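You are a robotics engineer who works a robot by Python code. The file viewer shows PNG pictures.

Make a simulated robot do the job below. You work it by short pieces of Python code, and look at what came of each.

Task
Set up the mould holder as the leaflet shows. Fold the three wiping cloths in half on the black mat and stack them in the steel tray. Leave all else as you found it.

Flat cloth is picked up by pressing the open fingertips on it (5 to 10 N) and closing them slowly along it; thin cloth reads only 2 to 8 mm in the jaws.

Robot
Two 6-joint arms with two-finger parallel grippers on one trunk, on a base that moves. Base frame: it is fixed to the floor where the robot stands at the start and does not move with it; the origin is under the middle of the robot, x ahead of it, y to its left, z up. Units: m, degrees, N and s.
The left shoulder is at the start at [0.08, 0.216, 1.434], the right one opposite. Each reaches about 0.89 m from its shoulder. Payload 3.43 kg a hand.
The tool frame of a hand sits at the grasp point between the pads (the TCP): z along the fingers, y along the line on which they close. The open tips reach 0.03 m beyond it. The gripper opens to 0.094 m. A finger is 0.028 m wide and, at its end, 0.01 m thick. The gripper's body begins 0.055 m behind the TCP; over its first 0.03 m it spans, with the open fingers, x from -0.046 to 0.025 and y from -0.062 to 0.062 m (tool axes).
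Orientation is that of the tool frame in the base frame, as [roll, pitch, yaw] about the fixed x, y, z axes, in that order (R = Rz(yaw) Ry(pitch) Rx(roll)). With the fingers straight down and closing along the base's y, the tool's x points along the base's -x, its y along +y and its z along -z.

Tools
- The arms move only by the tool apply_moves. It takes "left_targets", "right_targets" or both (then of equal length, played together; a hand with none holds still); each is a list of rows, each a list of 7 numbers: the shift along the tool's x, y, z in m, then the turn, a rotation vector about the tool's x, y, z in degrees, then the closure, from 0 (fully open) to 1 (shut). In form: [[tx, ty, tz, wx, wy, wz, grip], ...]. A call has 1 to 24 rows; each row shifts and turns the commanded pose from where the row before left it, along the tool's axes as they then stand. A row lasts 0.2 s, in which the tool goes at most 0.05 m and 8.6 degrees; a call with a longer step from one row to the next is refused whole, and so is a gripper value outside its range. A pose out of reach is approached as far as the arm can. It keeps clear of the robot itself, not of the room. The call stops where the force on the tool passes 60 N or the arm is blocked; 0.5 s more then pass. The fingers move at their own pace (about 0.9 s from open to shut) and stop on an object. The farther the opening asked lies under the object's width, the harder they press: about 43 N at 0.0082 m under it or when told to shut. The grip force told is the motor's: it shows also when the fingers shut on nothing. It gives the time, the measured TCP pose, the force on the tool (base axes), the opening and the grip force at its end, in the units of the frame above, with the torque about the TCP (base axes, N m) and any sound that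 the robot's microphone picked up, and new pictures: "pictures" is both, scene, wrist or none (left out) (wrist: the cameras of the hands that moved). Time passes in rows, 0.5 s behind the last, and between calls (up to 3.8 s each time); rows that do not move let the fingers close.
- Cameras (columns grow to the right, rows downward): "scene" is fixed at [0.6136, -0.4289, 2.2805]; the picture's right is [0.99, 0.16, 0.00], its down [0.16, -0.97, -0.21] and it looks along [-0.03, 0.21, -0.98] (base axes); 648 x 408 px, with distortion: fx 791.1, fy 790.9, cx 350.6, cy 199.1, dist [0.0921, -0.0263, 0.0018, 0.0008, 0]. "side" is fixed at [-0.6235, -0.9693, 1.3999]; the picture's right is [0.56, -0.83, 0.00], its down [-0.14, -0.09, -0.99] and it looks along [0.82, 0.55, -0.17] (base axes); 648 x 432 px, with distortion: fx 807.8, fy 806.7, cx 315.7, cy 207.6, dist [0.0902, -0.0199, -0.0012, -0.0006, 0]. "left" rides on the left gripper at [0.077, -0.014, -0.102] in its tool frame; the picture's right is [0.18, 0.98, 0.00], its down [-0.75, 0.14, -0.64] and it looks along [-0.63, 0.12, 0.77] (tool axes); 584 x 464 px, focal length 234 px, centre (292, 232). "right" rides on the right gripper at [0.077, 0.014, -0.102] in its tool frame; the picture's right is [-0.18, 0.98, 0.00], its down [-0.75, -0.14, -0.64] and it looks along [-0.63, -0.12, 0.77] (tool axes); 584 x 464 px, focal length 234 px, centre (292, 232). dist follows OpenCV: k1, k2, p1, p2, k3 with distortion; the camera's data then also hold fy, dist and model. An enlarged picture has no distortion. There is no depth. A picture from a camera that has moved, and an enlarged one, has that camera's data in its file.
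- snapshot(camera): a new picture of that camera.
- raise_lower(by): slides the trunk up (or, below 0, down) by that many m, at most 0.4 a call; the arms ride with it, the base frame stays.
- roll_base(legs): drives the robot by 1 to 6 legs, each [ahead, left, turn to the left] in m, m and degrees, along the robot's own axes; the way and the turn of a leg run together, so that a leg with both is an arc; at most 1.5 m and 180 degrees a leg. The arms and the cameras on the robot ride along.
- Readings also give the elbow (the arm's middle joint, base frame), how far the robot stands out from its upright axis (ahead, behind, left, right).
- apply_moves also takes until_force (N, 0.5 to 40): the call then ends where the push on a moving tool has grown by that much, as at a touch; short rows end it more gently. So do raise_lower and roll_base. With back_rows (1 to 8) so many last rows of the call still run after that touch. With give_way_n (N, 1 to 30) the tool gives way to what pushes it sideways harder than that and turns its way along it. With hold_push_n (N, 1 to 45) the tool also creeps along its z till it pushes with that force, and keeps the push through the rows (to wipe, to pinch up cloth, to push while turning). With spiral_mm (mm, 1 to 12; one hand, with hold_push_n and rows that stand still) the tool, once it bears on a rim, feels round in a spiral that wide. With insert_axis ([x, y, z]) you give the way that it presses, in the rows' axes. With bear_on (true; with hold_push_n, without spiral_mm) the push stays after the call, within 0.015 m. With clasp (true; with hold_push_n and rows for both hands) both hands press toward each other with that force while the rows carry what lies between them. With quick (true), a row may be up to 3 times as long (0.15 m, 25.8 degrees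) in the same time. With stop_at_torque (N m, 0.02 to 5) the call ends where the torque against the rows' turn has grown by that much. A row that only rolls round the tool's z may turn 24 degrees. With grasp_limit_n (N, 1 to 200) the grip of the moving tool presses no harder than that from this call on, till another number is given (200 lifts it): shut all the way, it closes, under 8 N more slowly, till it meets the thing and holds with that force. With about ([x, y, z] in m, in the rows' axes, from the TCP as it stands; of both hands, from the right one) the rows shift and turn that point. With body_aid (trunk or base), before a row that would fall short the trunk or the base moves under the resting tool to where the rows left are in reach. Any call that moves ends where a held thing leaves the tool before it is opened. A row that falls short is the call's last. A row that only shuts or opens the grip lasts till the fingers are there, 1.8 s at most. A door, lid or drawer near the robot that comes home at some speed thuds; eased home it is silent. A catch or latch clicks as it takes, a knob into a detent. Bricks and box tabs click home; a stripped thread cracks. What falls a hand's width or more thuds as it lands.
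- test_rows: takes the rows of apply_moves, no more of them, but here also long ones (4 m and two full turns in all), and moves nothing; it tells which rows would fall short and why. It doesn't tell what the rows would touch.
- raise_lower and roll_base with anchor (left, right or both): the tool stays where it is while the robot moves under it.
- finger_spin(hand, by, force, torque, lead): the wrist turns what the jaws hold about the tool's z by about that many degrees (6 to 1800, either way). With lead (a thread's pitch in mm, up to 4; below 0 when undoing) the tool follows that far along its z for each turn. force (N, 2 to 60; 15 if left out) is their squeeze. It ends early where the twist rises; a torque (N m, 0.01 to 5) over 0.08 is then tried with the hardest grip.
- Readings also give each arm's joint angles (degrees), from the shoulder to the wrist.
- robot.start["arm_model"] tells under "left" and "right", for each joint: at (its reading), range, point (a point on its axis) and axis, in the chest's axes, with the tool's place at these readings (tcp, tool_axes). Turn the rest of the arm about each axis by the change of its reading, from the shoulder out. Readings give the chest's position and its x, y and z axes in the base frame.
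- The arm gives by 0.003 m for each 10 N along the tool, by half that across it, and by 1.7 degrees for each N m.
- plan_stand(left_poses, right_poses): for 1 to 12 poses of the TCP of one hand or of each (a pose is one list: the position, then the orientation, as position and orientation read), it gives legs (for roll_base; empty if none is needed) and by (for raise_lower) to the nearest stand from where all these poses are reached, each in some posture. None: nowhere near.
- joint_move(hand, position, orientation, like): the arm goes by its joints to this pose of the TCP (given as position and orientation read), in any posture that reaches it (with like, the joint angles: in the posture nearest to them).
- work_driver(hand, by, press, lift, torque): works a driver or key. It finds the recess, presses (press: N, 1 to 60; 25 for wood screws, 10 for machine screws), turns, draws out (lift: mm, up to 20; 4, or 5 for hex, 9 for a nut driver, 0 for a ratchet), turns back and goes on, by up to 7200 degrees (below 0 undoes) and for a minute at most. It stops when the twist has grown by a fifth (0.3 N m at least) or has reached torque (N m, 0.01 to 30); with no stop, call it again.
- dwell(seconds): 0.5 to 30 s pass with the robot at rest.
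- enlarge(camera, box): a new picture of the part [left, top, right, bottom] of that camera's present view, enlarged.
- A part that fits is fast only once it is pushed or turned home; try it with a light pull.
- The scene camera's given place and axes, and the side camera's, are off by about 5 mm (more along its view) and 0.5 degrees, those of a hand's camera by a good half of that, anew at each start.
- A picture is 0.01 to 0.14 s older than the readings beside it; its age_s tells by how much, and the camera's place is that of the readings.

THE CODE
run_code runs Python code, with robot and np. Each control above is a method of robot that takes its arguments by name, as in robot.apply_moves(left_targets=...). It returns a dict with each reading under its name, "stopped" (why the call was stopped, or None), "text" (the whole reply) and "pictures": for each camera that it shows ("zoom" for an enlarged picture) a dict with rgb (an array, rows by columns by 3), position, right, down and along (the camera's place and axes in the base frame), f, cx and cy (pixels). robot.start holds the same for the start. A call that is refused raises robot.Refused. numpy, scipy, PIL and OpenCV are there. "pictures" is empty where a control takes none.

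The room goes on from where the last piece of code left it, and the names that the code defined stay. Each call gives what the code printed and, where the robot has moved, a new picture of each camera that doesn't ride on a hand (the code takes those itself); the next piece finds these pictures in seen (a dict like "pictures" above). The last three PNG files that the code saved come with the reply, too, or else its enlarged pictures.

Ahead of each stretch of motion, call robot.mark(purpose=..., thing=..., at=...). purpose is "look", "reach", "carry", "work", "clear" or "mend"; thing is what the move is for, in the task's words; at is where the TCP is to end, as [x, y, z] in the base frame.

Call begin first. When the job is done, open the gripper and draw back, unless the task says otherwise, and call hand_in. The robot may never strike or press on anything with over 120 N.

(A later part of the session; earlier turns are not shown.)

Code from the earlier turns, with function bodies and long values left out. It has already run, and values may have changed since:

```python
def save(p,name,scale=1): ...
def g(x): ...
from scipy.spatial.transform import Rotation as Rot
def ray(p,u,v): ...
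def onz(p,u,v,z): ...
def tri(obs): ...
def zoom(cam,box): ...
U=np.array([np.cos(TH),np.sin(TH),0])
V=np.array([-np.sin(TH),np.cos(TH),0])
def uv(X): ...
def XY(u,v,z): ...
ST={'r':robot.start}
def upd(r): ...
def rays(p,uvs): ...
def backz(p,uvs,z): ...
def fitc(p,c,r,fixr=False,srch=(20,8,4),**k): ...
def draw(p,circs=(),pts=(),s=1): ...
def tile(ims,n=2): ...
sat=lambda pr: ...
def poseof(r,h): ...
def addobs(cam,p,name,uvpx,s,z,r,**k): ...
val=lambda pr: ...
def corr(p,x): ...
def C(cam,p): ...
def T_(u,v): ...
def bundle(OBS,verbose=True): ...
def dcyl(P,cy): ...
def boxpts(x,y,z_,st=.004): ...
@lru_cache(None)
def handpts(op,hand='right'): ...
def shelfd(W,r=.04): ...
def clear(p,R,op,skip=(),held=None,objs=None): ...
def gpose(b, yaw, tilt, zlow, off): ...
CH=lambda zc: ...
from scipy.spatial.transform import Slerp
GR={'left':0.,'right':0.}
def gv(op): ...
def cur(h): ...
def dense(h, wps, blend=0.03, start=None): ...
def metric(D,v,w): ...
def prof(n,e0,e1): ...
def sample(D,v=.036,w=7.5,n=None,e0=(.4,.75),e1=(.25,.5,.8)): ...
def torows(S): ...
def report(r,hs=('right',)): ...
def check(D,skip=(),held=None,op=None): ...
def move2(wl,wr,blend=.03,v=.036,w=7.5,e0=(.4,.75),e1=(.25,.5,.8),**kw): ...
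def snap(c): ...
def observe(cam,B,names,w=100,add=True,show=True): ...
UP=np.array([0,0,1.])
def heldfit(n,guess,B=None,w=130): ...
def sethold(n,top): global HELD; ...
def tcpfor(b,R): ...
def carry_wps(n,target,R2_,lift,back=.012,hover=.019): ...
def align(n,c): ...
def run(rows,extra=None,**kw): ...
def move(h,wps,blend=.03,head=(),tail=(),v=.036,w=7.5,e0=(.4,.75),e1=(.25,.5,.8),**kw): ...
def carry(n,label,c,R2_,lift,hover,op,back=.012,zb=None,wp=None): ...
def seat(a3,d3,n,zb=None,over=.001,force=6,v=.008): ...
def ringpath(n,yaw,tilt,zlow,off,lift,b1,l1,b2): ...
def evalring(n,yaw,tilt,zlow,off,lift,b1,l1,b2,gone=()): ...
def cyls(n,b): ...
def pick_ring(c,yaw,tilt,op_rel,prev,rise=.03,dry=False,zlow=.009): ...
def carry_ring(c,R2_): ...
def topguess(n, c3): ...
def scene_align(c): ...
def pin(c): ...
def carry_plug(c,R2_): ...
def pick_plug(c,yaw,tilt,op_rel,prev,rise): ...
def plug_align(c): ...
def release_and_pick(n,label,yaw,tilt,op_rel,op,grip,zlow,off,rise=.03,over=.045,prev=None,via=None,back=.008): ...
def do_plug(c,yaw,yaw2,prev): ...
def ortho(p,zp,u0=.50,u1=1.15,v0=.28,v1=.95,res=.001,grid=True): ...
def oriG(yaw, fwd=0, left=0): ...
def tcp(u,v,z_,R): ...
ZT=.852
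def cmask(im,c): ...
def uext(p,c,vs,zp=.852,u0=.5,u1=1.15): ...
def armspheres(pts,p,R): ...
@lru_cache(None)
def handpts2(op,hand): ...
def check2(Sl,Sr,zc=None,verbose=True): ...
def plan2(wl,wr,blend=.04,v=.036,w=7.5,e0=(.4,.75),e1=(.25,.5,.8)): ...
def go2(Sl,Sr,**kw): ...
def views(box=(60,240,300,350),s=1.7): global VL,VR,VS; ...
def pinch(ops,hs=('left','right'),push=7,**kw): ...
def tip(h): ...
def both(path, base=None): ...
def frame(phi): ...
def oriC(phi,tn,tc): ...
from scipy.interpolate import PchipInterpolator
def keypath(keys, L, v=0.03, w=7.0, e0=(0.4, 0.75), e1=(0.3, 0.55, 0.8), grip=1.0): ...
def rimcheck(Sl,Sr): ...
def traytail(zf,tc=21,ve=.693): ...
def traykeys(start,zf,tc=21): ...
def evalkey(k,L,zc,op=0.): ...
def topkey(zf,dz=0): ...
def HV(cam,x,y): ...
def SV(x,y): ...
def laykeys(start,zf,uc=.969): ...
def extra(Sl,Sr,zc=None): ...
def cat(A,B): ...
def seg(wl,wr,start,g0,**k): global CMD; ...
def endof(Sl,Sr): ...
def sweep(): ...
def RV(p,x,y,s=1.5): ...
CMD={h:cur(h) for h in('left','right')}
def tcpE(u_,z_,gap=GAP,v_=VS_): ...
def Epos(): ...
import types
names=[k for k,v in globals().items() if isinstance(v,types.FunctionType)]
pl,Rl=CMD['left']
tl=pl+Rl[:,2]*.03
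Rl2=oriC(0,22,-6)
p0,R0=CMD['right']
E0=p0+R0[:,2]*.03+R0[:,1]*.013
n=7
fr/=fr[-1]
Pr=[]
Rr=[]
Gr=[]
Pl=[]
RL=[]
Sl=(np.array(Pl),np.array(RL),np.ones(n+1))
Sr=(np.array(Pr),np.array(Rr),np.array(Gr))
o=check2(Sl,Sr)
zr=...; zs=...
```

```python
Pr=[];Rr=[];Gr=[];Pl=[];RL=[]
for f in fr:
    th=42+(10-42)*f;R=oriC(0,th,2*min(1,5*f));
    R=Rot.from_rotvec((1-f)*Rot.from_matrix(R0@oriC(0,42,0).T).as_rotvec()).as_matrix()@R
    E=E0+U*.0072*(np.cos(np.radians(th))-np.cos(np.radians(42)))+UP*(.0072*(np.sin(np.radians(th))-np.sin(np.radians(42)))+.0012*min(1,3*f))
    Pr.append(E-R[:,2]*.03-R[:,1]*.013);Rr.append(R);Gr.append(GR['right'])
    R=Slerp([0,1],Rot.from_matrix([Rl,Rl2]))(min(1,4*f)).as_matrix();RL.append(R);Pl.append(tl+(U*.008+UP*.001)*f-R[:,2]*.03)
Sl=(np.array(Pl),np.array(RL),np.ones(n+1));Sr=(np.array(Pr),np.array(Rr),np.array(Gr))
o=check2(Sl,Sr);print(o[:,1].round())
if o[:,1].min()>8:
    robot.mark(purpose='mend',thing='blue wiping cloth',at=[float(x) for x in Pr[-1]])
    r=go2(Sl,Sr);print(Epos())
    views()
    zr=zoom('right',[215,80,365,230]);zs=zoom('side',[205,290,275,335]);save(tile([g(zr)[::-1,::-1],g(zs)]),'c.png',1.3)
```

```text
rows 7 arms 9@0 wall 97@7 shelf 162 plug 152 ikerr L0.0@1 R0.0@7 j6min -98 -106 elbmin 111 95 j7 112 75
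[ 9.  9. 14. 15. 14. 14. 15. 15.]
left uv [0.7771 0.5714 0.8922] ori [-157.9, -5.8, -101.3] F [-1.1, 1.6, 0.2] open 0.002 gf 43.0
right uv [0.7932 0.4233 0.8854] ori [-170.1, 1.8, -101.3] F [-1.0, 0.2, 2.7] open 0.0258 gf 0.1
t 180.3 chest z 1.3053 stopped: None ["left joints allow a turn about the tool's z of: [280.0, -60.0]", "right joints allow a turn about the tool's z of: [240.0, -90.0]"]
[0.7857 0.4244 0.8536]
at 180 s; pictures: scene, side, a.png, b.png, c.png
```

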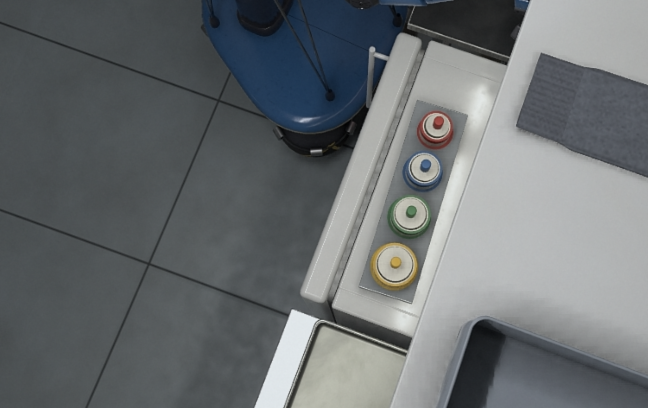

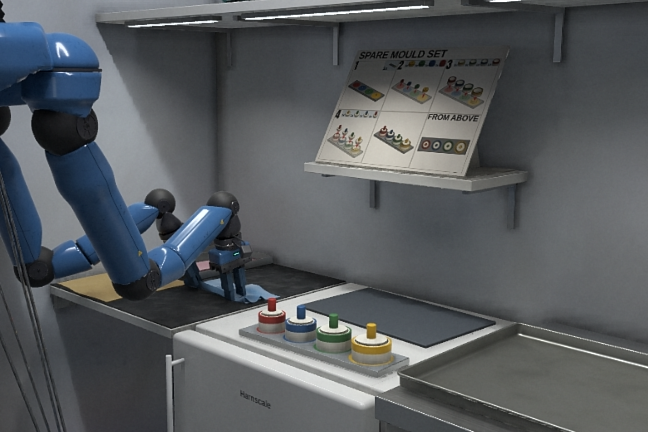

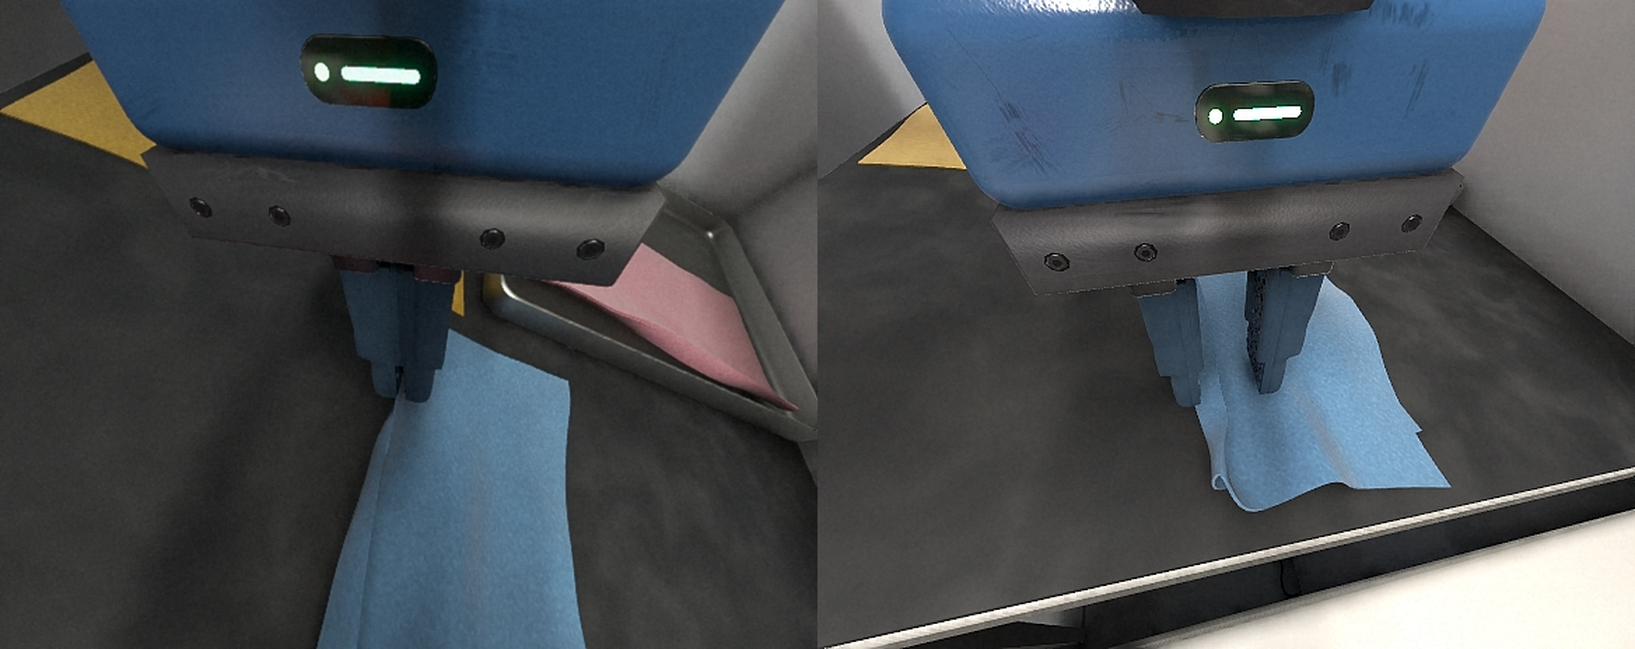

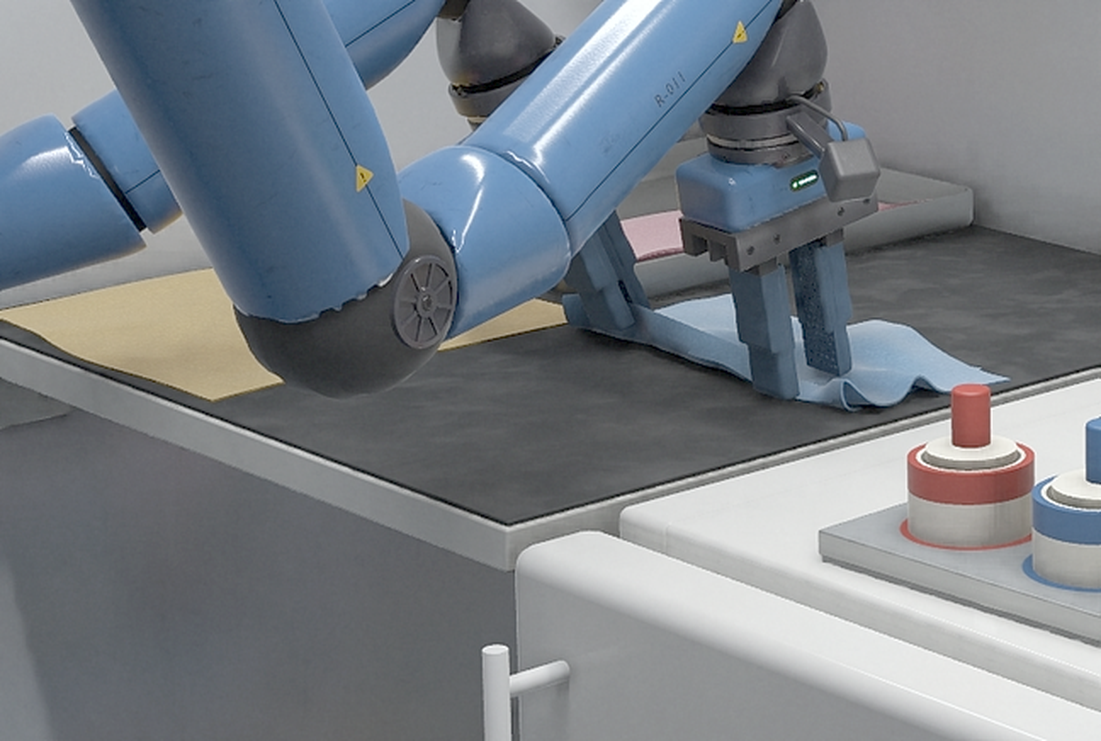

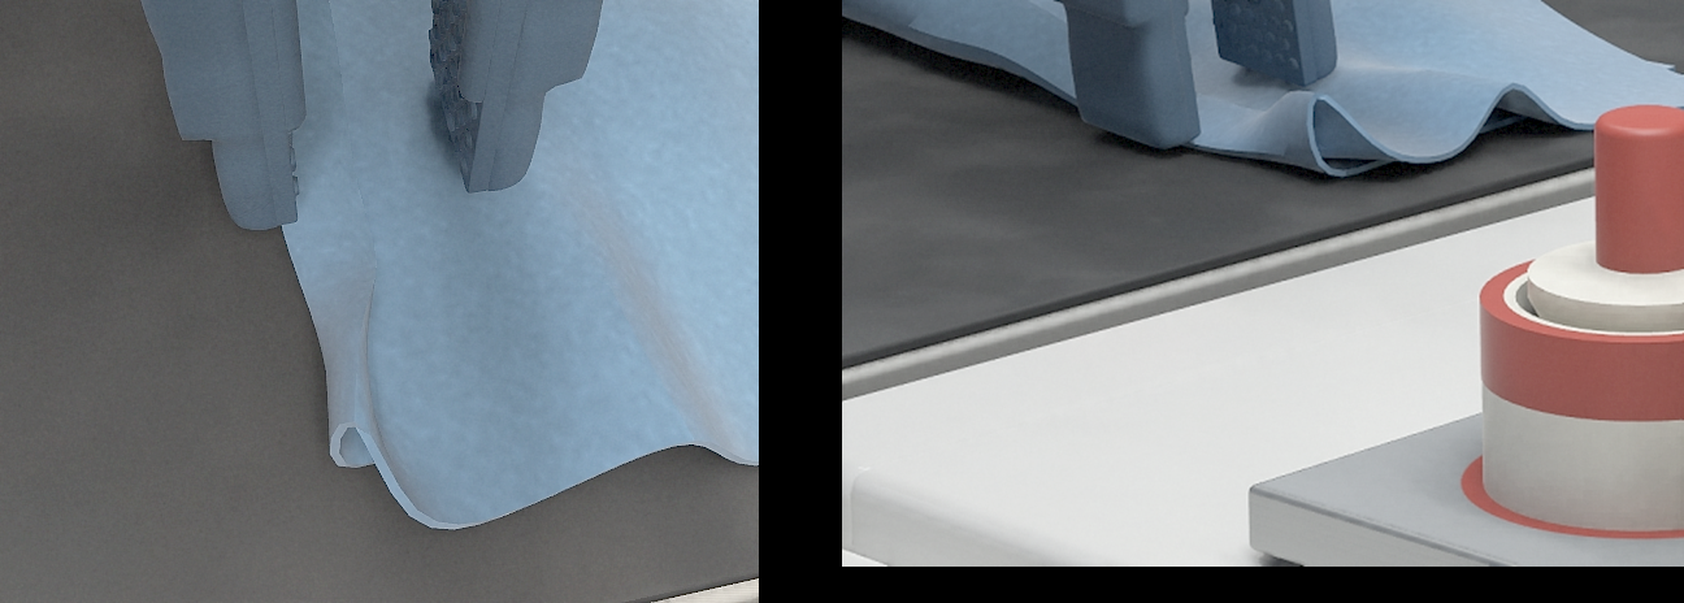

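```python
robot.mark(purpose='mend',thing='blue wiping cloth',at=[float(x) for x in cur('right')[0]])
r=pinch([.026,.020,.014,.008,0.],hs=('right',),push=5)
print(tip('right'))
views()
zr=zoom('right',[215,80,365,230]);zs=zoom('side',[205,290,275,335]);save(tile([g(zr)[::-1,::-1],g(zs)]),'c.png',1.3)
```

```text
right uv [0.7923 0.4237 0.8872] ori [-170.2, 2.0, -101.2] F [-6.8, 2.4, 10.8] open 0.0037 gf 42.5
t 182.9 chest z 1.3053 stopped: None ["right joints allow a turn about the tool's z of: [240.0, -90.0]"]
[0.7974 0.4247 0.8577]
at 183 s; pictures: scene, side, a.png, b.png, c.png
```

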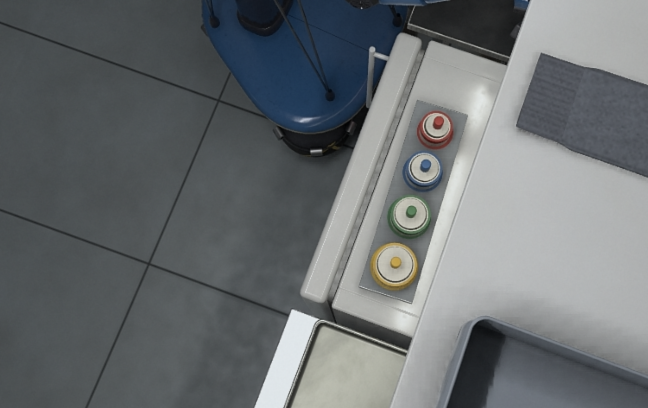

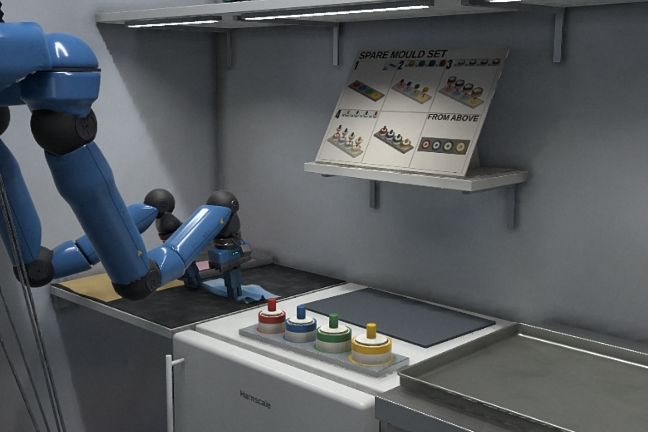

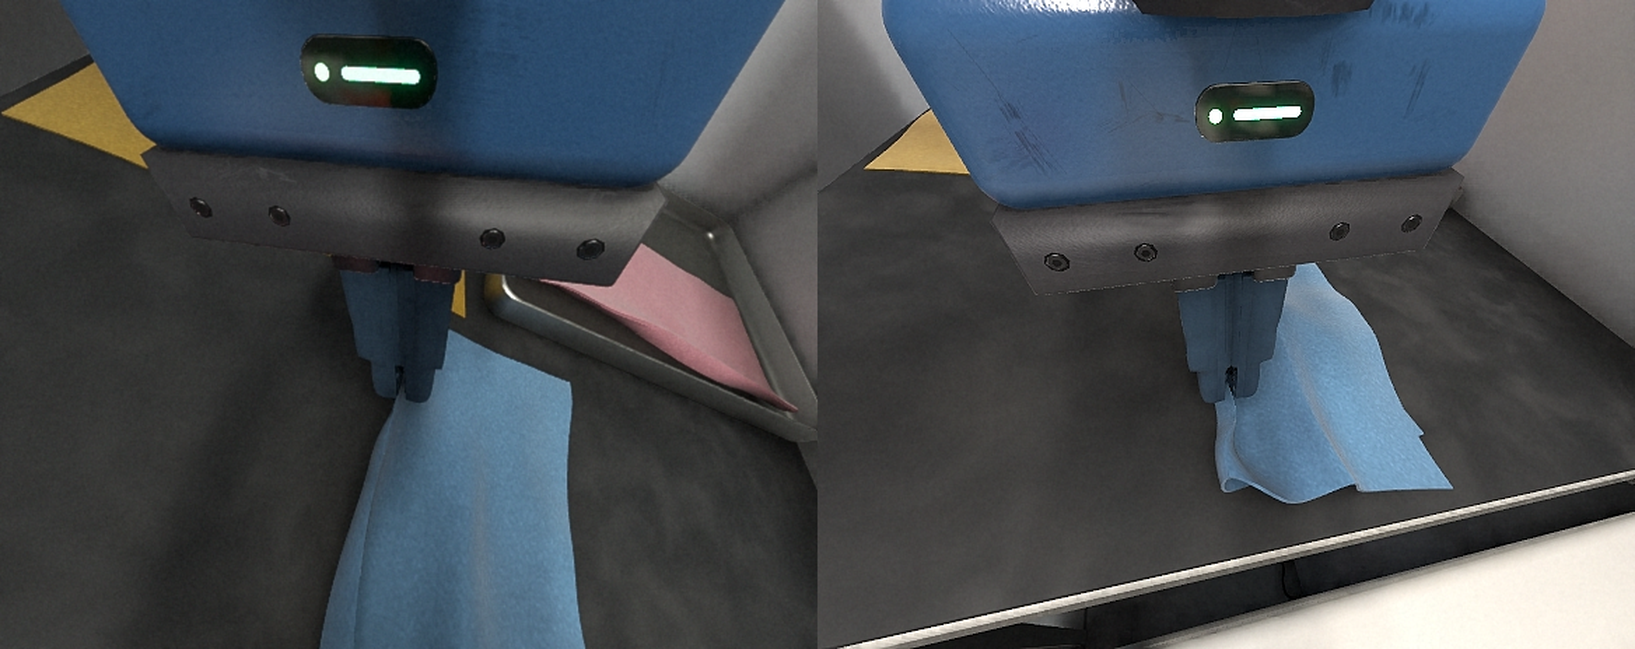

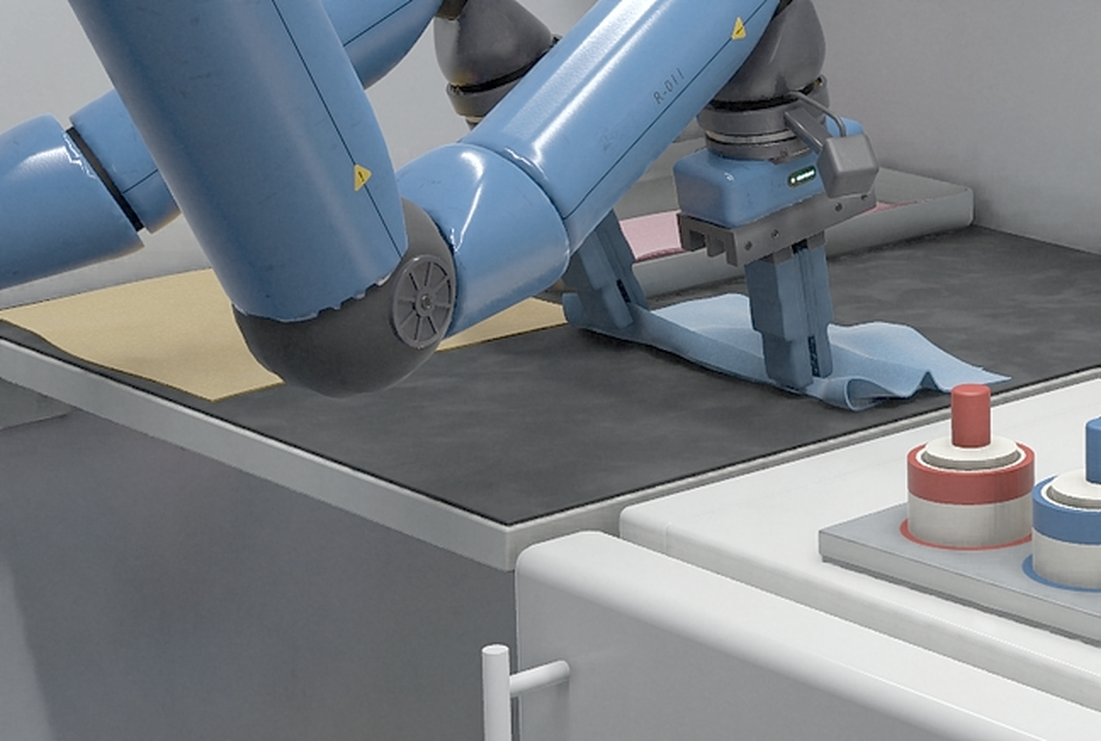

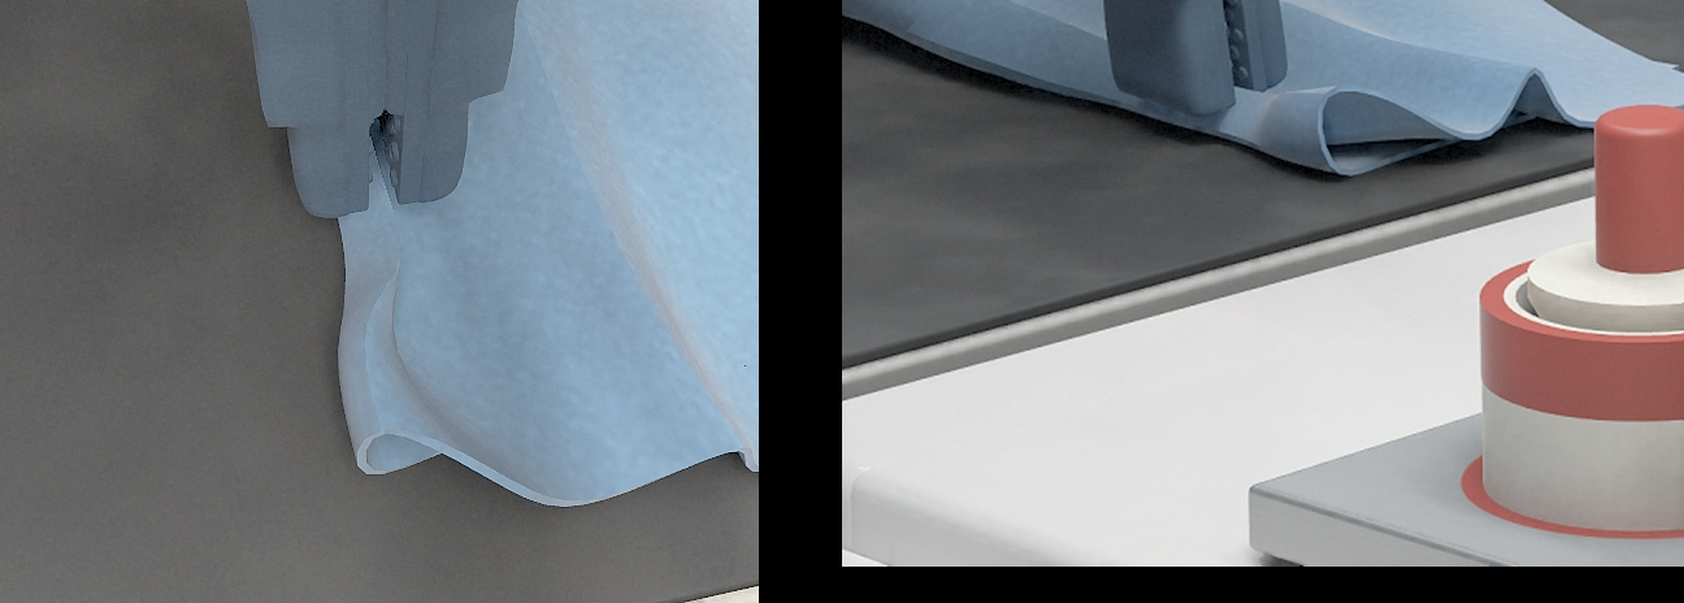

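```python
p,R=cur('right');CMD['right']=(p+R[:,2]*.002,R)
tL,tR=[uv(CMD[h][0]+CMD[h][1][:,2]*.03) for h in('left','right')];m=(tL+tR)/2;L0=np.linalg.norm((tL-tR)[:2]);ph0=np.degrees(np.arctan2(*(tL-tR)[:2]))
print(tL,tR,m,L0,ph0)
L=.147
keys=[(m[0],m[1],m[2]-ZT,ph0,22,-6,10,2),(.815,.497,.07,-1,28,-4,20,4),(.85,.51,.15,6,32,0,26,10),(.905,.635,.19,48,25,18,-8,32),(.976,.787,.187,90,10,11,-43,10)]
for k in keys[1:]: print(k,evalkey(k,L,1.305))
Sl,Sr=keypath(keys,L);o=check2(Sl,Sr);print(o[:,1].round(),o[:,5].round(),o[:,6].round());extra(Sl,Sr)
```

```text
[0.7884 0.5684 0.864 ] [0.7978 0.4247 0.8557] [0.7931 0.4966 0.8598] 0.14396991936454734 -3.7468230925042385
(0.815, 0.497, 0.07, -1, 28, -4, 20, 4) (array([15., 32., 78., 90., 96., 68.,  0.,  0.]), 115, 105)
(0.85, 0.51, 0.15, 6, 32, 0, 26, 10) (array([ 17.,  38.,  80.,  95.,  96., 125.,   0.,   0.]), 115, 109)
(0.905, 0.635, 0.19, 48, 25, 18, -8, 32) (array([ 29.,  74.,  76., 118.,  96., 165.,   0.,   0.]), 96, 96)
(0.976, 0.787, 0.187, 90, 10, 11, -43, 10) (array([ 21.,  77.,  52.,  73.,  13., 165.,   0.,   0.]), 32, 40)
rows 22 arms 13@1 wall 13@22 shelf 144 plug 171 ikerr L0.0@18 R0.0@21 j6min -108 -113 elbmin 32 40 j7 111 75
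[14. 13. 15. 14. 15. 15. 17. 18. 17. 19. 18. 21. 24. 28. 31. 33. 34. 34. 31. 27. 24. 22. 21.] [0. 0. 0. 0. 0. 0. 0. 0. 0. 0. 0. 0. 0. 0. 0. 0. 0. 0. 0. 0. 0. 0. 0.] [0. 0. 0. 0. 0. 0. 0. 0. 0. 0. 0. 0. 0. 0. 0. 0. 0. 0. 0. 0. 0. 0. 0.]
arm to table 73, hand to shelf 122
at 183 s; pictures: none, as the robot has not moved
```

```python
Sl,Sr=keypath(keys[:3],L,v=.026,e1=(.5,.8));o=check2(Sl,Sr)
robot.mark(purpose='carry',thing='blue wiping cloth',at=[float(x) for x in XY(.976,.70,ZT+.03)])
r=go2(Sl,Sr);print(tip('left'),tip('right'))
views(box=(100,180,340,330))
```

```text
rows 8 arms 14@0 wall 96@8 shelf 144 plug 171 ikerr L0.0@0 R0.0@3 j6min -107 -109 elbmin 111 94 j7 112 77
left uv [0.8419 0.5852 1.0271] ori [-147.9, -0.1, -107.1] F [-0.8, -0.2, -1.4] open 0.002 gf 43.0
right uv [0.8302 0.4331 1.0268] ori [-154.4, 9.8, -106.8] F [-0.4, 0.8, 0.8] open 0.0017 gf 42.3
t 185.3 chest z 1.3052 stopped: None ["left joints allow a turn about the tool's z of: [270.0, -70.0]", "right joints allow a turn about the tool's z of: [240.0, -100.0]"]
[0.8578 0.5835 1.0017] [0.8436 0.4363 1.0001]
at 187 s; pictures: scene, side, a.png, b.png
```

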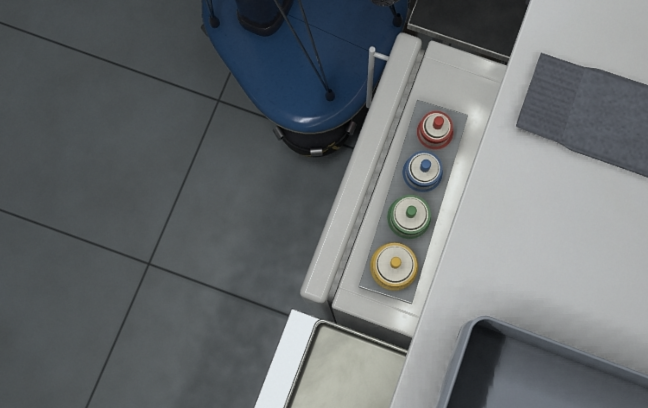

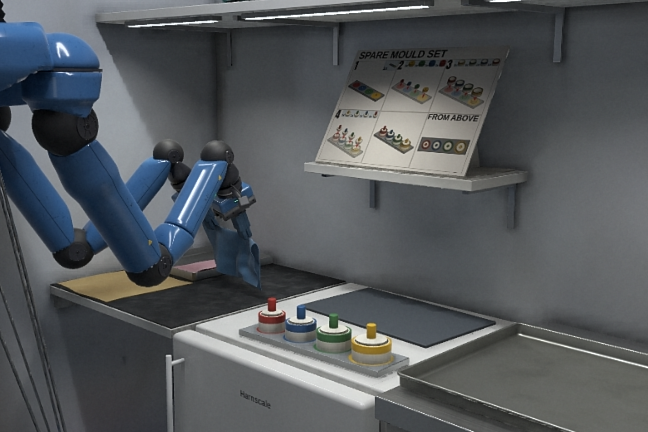

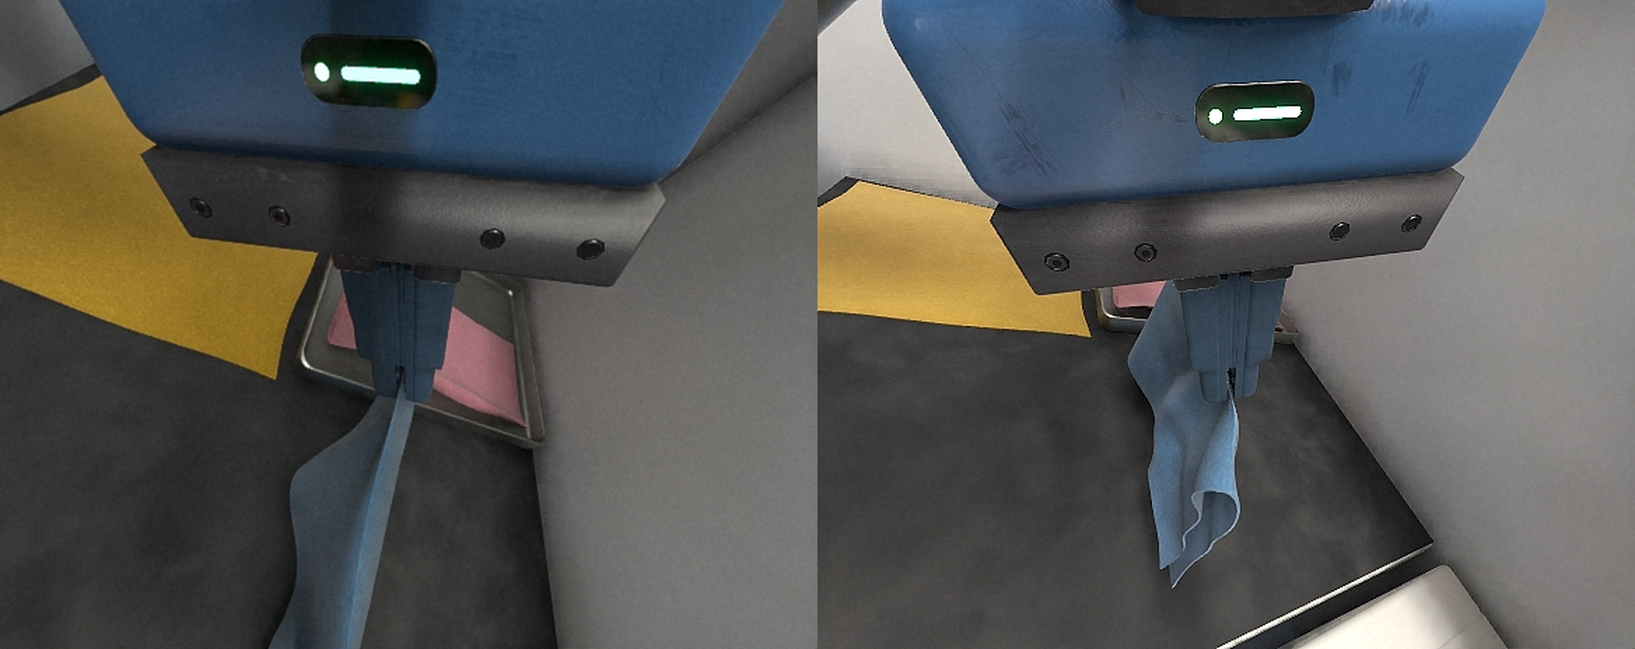

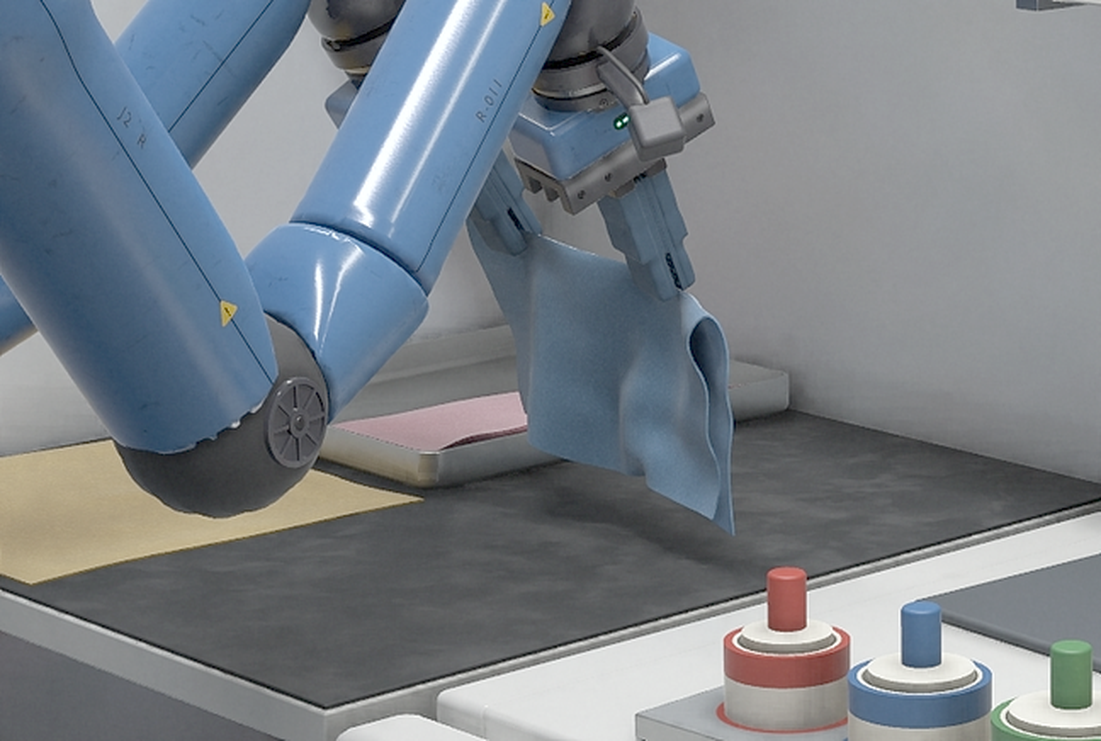

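```python
zr=zoom('right',[255,20,395,240]);zs=zoom('side',[195,215,280,305]);save(g(zr)[::-1,::-1],'a.png',1.6);save(g(zs),'b.png',1.8)
print(zr['rgb'].shape,zs['rgb'].shape)
for nm,a,b in [('far corner',(1173,587),(735,535)),('near corner',(1160,570),(714,520)),('loop top',(1215,490),(703,318))]:
    X,e=tri([HV('right',*a),SV(*b)]);print(nm,uv(X),np.round(e,4))
```

```text
(464, 584, 3) (436, 648, 3)
far corner [0.8472 0.387  0.8691] [0.0001 0.0001]
near corner [0.8388 0.3951 0.8774] [0.0006 0.0006]
loop top [0.8253 0.3879 0.9905] [0.0017 0.0017]
at 187 s; pictures: a.png, b.png
```

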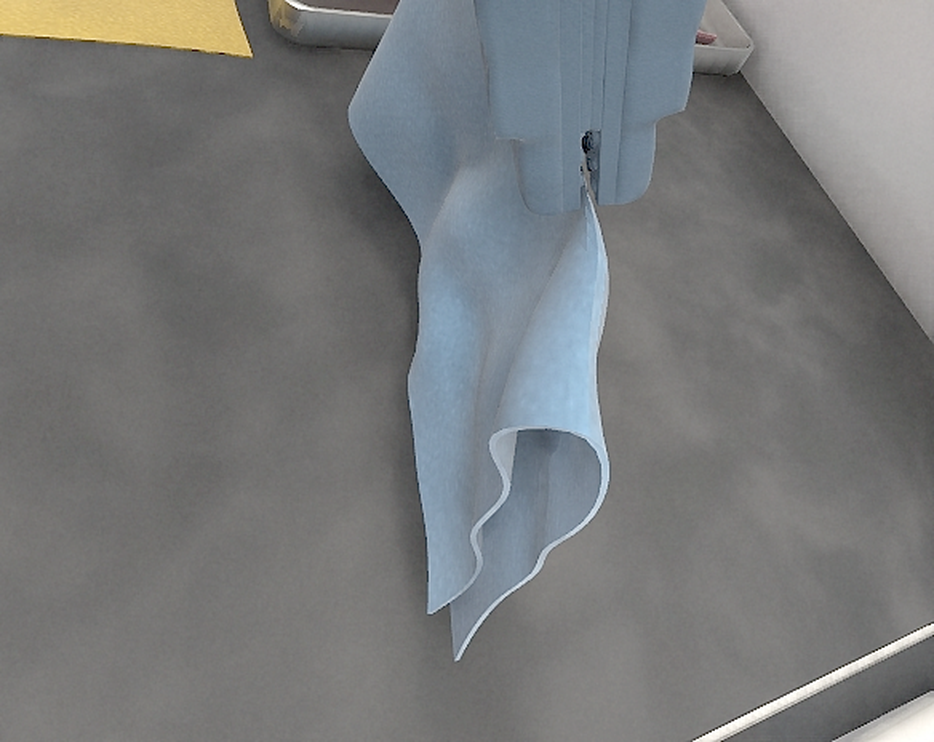

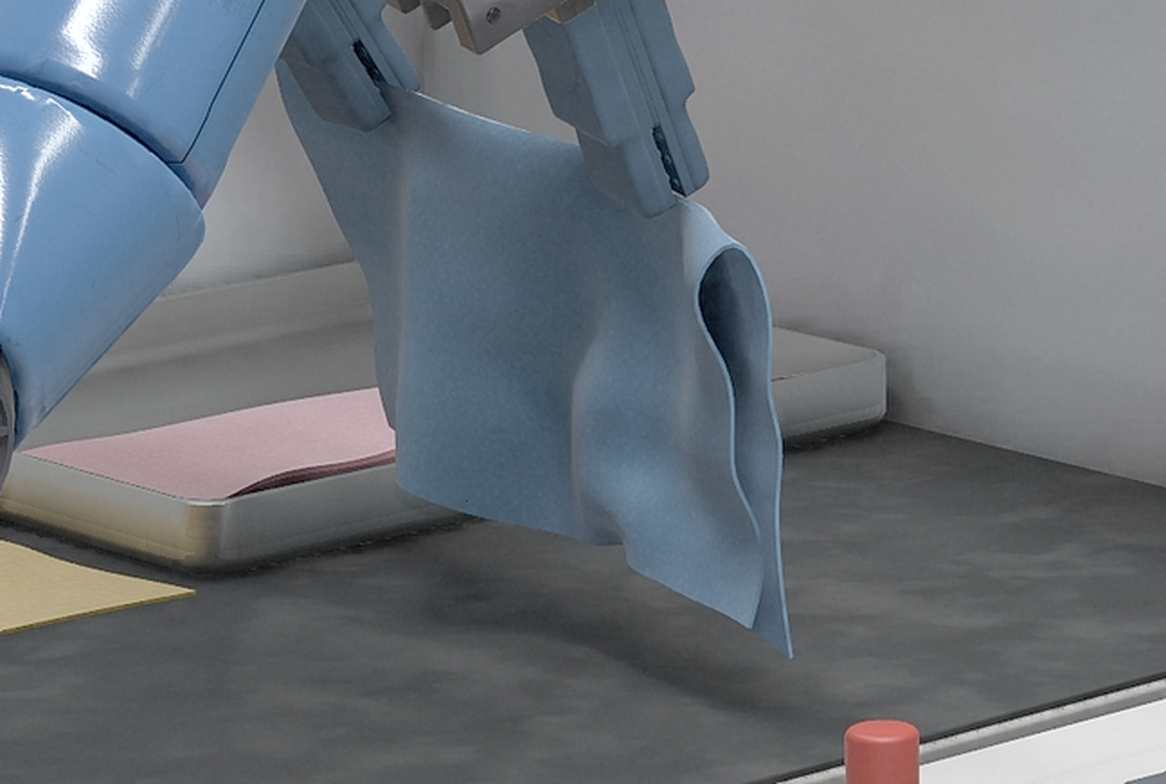

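```python
uc=.9725
keys2=[keys[2],(.865,.54,.182,17,31,5,19,17),(.908,.64,.195,50,25,18,-9,32),(uc,.787,.185,90,10,11,-43,10)]
Sl,Sr=keypath(keys2,L,v=.028);o=check2(Sl,Sr);extra(Sl,Sr);print(o[:,1].round())
lk=[keys2[-1],(uc,.787,.150,90,10,11,-43,10),(uc,.768,.115,90,10,11,-43,10),(uc,.712,.060,90,8,11,-42,9),(uc,.668,.023,90,5,11,-41,8)]
for k in lk: print(k,evalkey(k,L,1.238))
if o[:,1].min()>10 and o[:,2].min()>8 and o[:,5:7].max()<1:
    r=go2(Sl,Sr)
    if not r['stopped']:
        r=upd(robot.raise_lower(by=1.238-r['chest position'][2],anchor='both'));report(r,('left','right'))
        CMD={h:cur(h) for h in('left','right')};print(tip('left'),tip('right'))
    views(box=(100,180,300,310))
```

```text
rows 17 arms 17@0 wall 13@17 shelf 143 plug 236 ikerr L0.0@17 R2.3@4 j6min -111 -115 elbmin 37 42 j7 99 67
arm to table 75, hand to shelf 121
[17. 17. 19. 19. 20. 19. 22. 26. 29. 32. 34. 34. 35. 31. 27. 24. 22. 21.]
(0.9725, 0.787, 0.185, 90, 10, 11, -43, 10) (array([ 21.,  77.,  31.,  61.,  13., 161.,   0.,   0.]), 37, 46)
(0.9725, 0.787, 0.15, 90, 10, 11, -43, 10) (array([ 21.,  77.,  38.,  64.,  13., 129.,   0.,   0.]), 38, 45)
(0.9725, 0.768, 0.115, 90, 10, 11, -43, 10) (array([21., 77., 47., 72., 32., 99.,  0.,  0.]), 39, 48)
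(0.9725, 0.712, 0.06, 90, 8, 11, -42, 9) (array([19., 71., 62., 82., 88., 60.,  0.,  0.]), 38, 53)
(0.9725, 0.668, 0.023, 90, 5, 11, -41, 8) (array([16., 61., 70., 87., 97., 12.,  0.,  0.]), 32, 55)
at 187 s; pictures: none, as the robot has not moved
```

```python
keys2=[keys[2],(.868,.54,.18,17,31,5,23,20),(.91,.64,.193,50,25,18,-7,33),(uc,.787,.185,90,10,11,-43,10)]
Sl,Sr=keypath(keys2,L,v=.028);o=check2(Sl,Sr);extra(Sl,Sr);print(o[:,1].round())
if o[:,1].min()>10 and o[:,2].min()>8 and o[:,5:7].max()<1:
    r=go2(Sl,Sr)
    if not r['stopped']:
        r=upd(robot.raise_lower(by=1.238-r['chest position'][2],anchor='both'));report(r,('left','right'))
        CMD={h:cur(h) for h in('left','right')};print(tip('left'),tip('right'))
    views(box=(100,180,300,310))
```

```text
rows 17 arms 17@0 wall 13@17 shelf 143 plug 236 ikerr L0.0@17 R0.0@16 j6min -110 -111 elbmin 37 42 j7 99 67
arm to table 75, hand to shelf 121
[17. 18. 21. 22. 24. 24. 23. 25. 28. 31. 33. 34. 34. 32. 27. 24. 22. 21.]
left uv [1.0403 0.7923 1.0659] ori [-170.1, 11.0, 169.0] F [-1.4, 0.5, -0.9] open 0.002 gf 42.8
right uv [0.8955 0.7659 1.0573] ori [137.6, 10.4, 169.0] F [-0.5, 0.0, 0.2] open 0.0017 gf 43.3
t 191.2 chest z 1.3053 stopped: None ["left joints allow a turn about the tool's z of: [160.0, -180.0]", "right joints allow a turn about the tool's z of: [60.0, -190.0]"]
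left uv [1.0403 0.7926 1.066 ] ori [-170.1, 11.0, 169.0] F [0.5, -0.3, -0.1] open 0.002 gf 43.0
right uv [0.8961 0.7659 1.0572] ori [137.6, 10.4, 169.1] F [-0.4, 0.0, 0.4] open 0.0017 gf 43.1
t 193.3 chest z 1.2394 stopped: None []
[1.0459 0.7874 1.037 ] [0.9001 0.7861 1.0354]
at 194 s; pictures: scene, side, a.png, b.png
```

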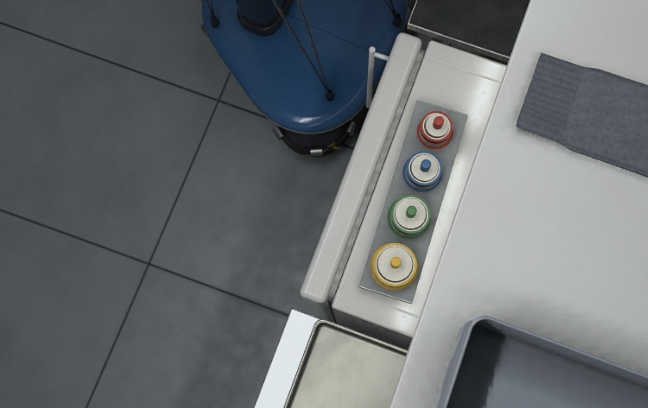

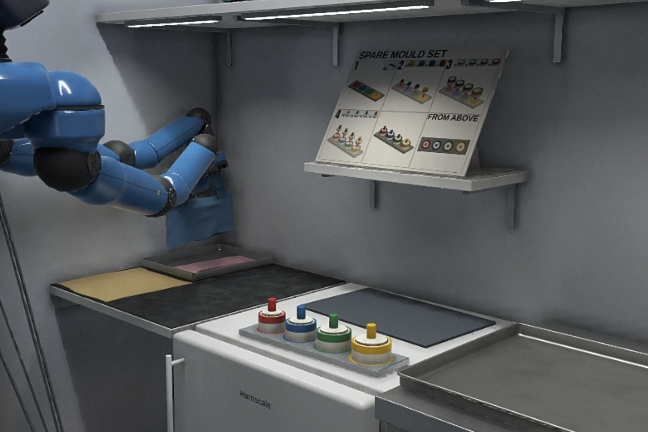

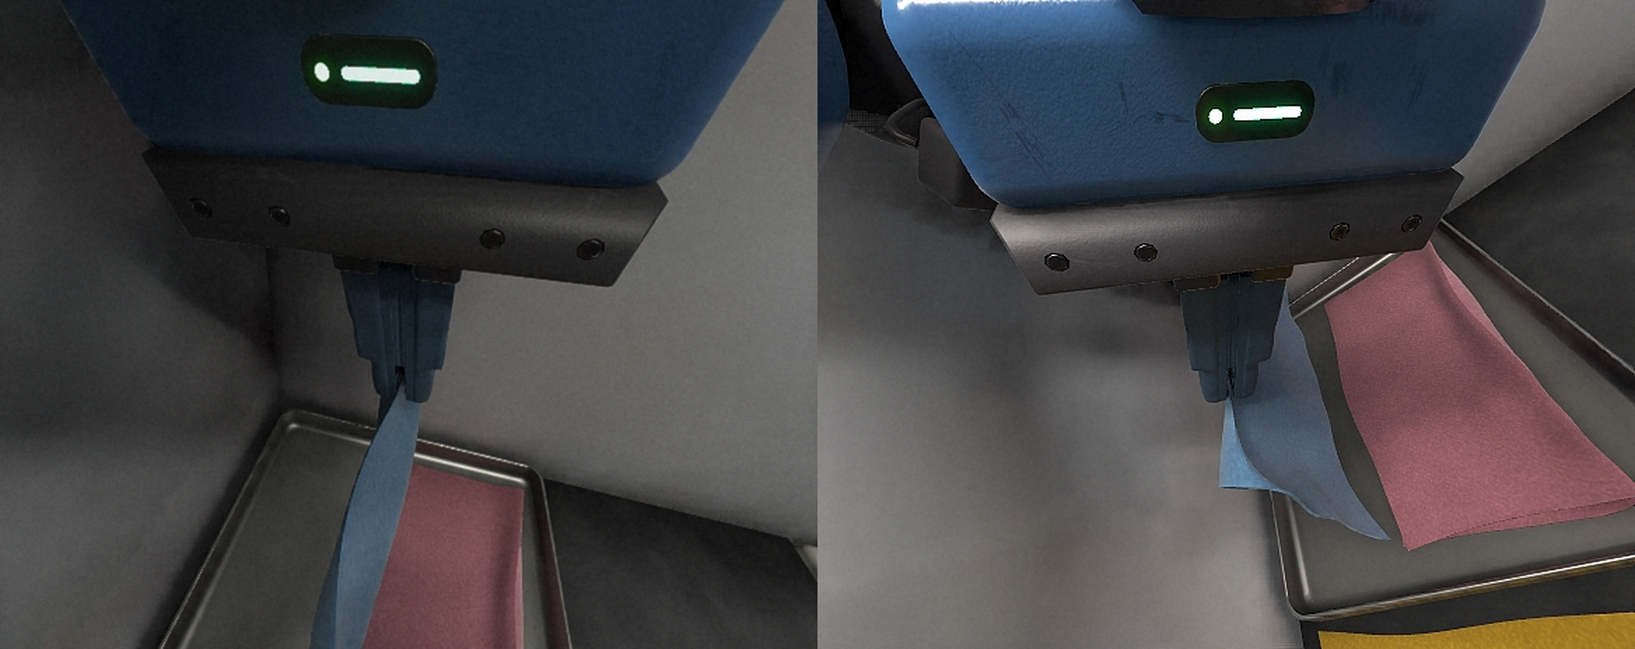

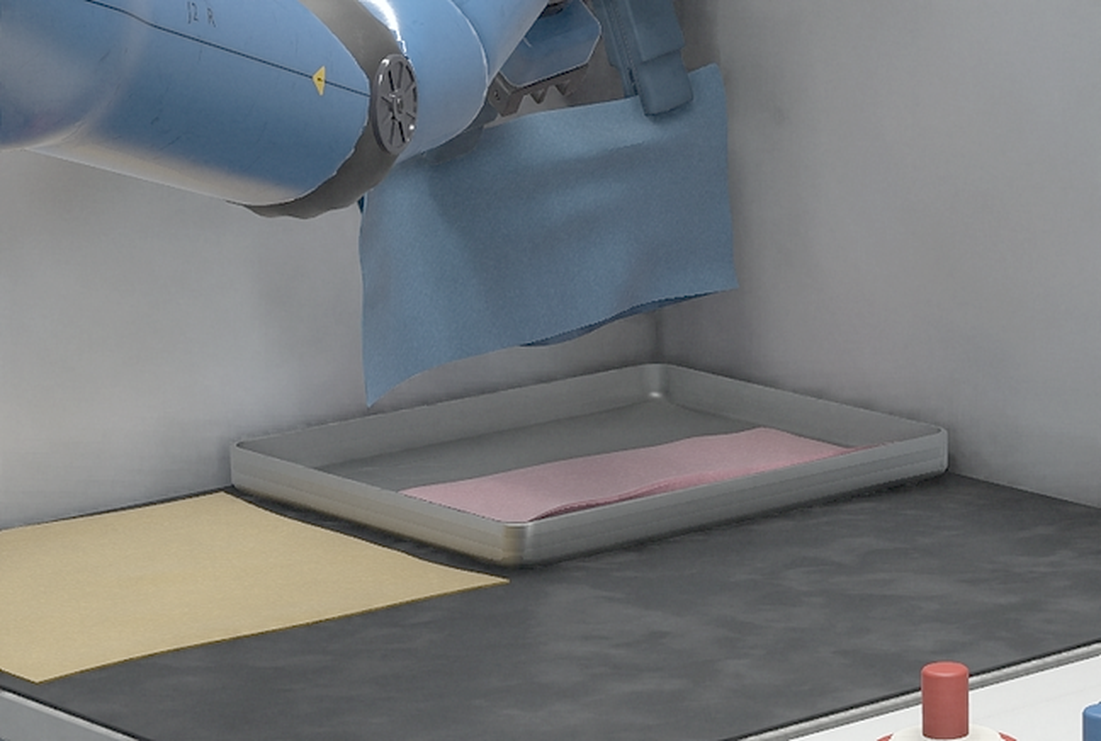

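```python
X,e=tri([HV('right',1390,540),SV(370,406)]);print('near bottom',uv(X),e)
X,e=tri([HV('right',1221,487),SV(359,205)]);print('near top',uv(X),e)
for nm,a in [('far bottom',(737,288)),('far top',(720,65)),('mid bottom',(540,345))]:
    for v_ in (.78,.787,.795):
        o_,d_=ray(*SV(*a));X=o_+d_*(v_-o_@V)/(d_@V);print(nm,uv(X))
for a in [(1408,550),(1326,312),(1430,247),(1634,495),(1350,430)]: print('pink',uv(onz(*HV('right',*a),ZT+.005)))
```

```text
near bottom [0.8491 0.7811 0.9061] [0.0006200617137078767, 0.0006200617137078929]
near top [0.8687 0.8186 1.0024] [0.003338362516309552, 0.00333836251631003]
far bottom [1.0888 0.78   0.9338]
far bottom [1.0945 0.787  0.932 ]
far bottom [1.1011 0.795  0.93  ]
far top [1.0797 0.78   1.0567]
far top [1.0854 0.787  1.0555]
far top [1.0919 0.795  1.054 ]
mid bottom [0.9561 0.78   0.9219]
mid bottom [0.9613 0.787  0.9201]
mid bottom [0.9673 0.795  0.918 ]
pink [0.8516 0.7892 0.857 ]
pink [1.0827 0.7755 0.857 ]
pink [1.0815 0.6551 0.857 ]
pink [0.8516 0.6711 0.857 ]
pink [0.9421 0.7977 0.857 ]
at 194 s; pictures: none, as the robot has not moved
```

```python
def handkeys(KL,KR,v=.022,w=7.,e0=(.4,.75),e1=(.3,.55,.8),grip=1.):
    # per hand keys: u,v,height,phi,tn,tc of the fingertip
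    KL,KR=np.array(KL,float),np.array(KR,float);M=(KL+KR)/2
    d=np.r_[0,np.cumsum(np.linalg.norm(np.diff(M[:,:3],axis=0),axis=1)+1e-3)];out=[]
    for K,h in((KL,'left'),(KR,'right')):
        F=PchipInterpolator(d,K)(np.linspace(0,d[-1],300));Rs_=np.array([oriC(*f[3:]) for f in F]);P=np.array([XY(f[0],f[1],ZT+f[2])-R[:,2]*.03 for f,R in zip(F,Rs_)])
        p0,R0_=CMD[h];k=np.clip(1-np.arange(300)/90,0,1)[:,None];e=p0-P[0];er=Rot.from_matrix(R0_@Rs_[0].T).as_rotvec();assert np.linalg.norm(e)<.02,(h,e)
        out.append((P+k*e,Rot.from_rotvec(k*er)*Rot.from_matrix(Rs_),np.full(300,grip)))
    dm=np.maximum(np.diff(metric(out[0],v,w)),np.diff(metric(out[1],v,w)));m=np.r_[0,np.cumsum(dm)];n=1
    while prof(n,e0,e1).sum()<m[-1]: n+=1
    t=np.r_[0,np.cumsum(prof(n,e0,e1))];t=np.clip(t/t[-1]*m[-1],0,m[-1])
    return [(np.stack([np.interp(t,m,P[:,k]) for k in range(3)],1),Slerp(m,R)(t).as_matrix(),np.interp(t,m,Gq)) for P,R,Gq in out]
uL,uR=1.0445,.8985
KL=[(1.046,.787,.185,90,10,11),(uL,.787,.135,90,10,11),(uL,.772,.101,89,10,11),(uL,.726,.052,87,8,11),(uL,.683,.023,86,5,11)]
KR=[(.900,.786,.1835,90,-43,10),(uR,.789,.148,90,-43,10),(uR,.771,.114,89,-43,10),(uR,.714,.060,87,-42,9),(uR,.668,.025,86,-41,8)]
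Sl,Sr=handkeys(KL,KR);o=check2(Sl,Sr);extra(Sl,Sr);rimcheck(Sl,Sr);print(o[:,1].round())
if o[:,1].min()>10 and o[:,2].min()>8 and o[:,5:7].max()<1:
    r=go2(Sl,Sr);print(tip('left'),tip('right'))
    views(box=(130,220,290,310))
```

```text
rows 13 arms 16@13 wall 12@0 shelf 187 plug 400 ikerr L0.0@12 R0.0@6 j6min -102 -82 elbmin 35 44 j7 7 30
arm to table 107, hand to shelf 172
['left rim 35 low 19.0', 'right rim 12 low 14.5']
[21. 20. 19. 18. 17. 17. 18. 18. 18. 18. 17. 17. 16. 16.]
left uv [1.0389 0.6851 0.9038] ori [-175.3, 11.1, 173.2] F [-1.0, 0.5, 1.0] open 0.002 gf 43.0
right uv [0.8954 0.6492 0.8995] ori [139.3, 7.8, 172.7] F [1.7, 0.3, 1.4] open 0.0017 gf 43.4
t 197.1 chest z 1.2394 stopped: None ["left joints allow a turn about the tool's z of: [170.0, -160.0]", "right joints allow a turn about the tool's z of: [150.0, -180.0]"]
[1.0448 0.6831 0.8745] [0.8972 0.6689 0.877 ]
at 197 s; pictures: scene, side, a.png, b.png
```

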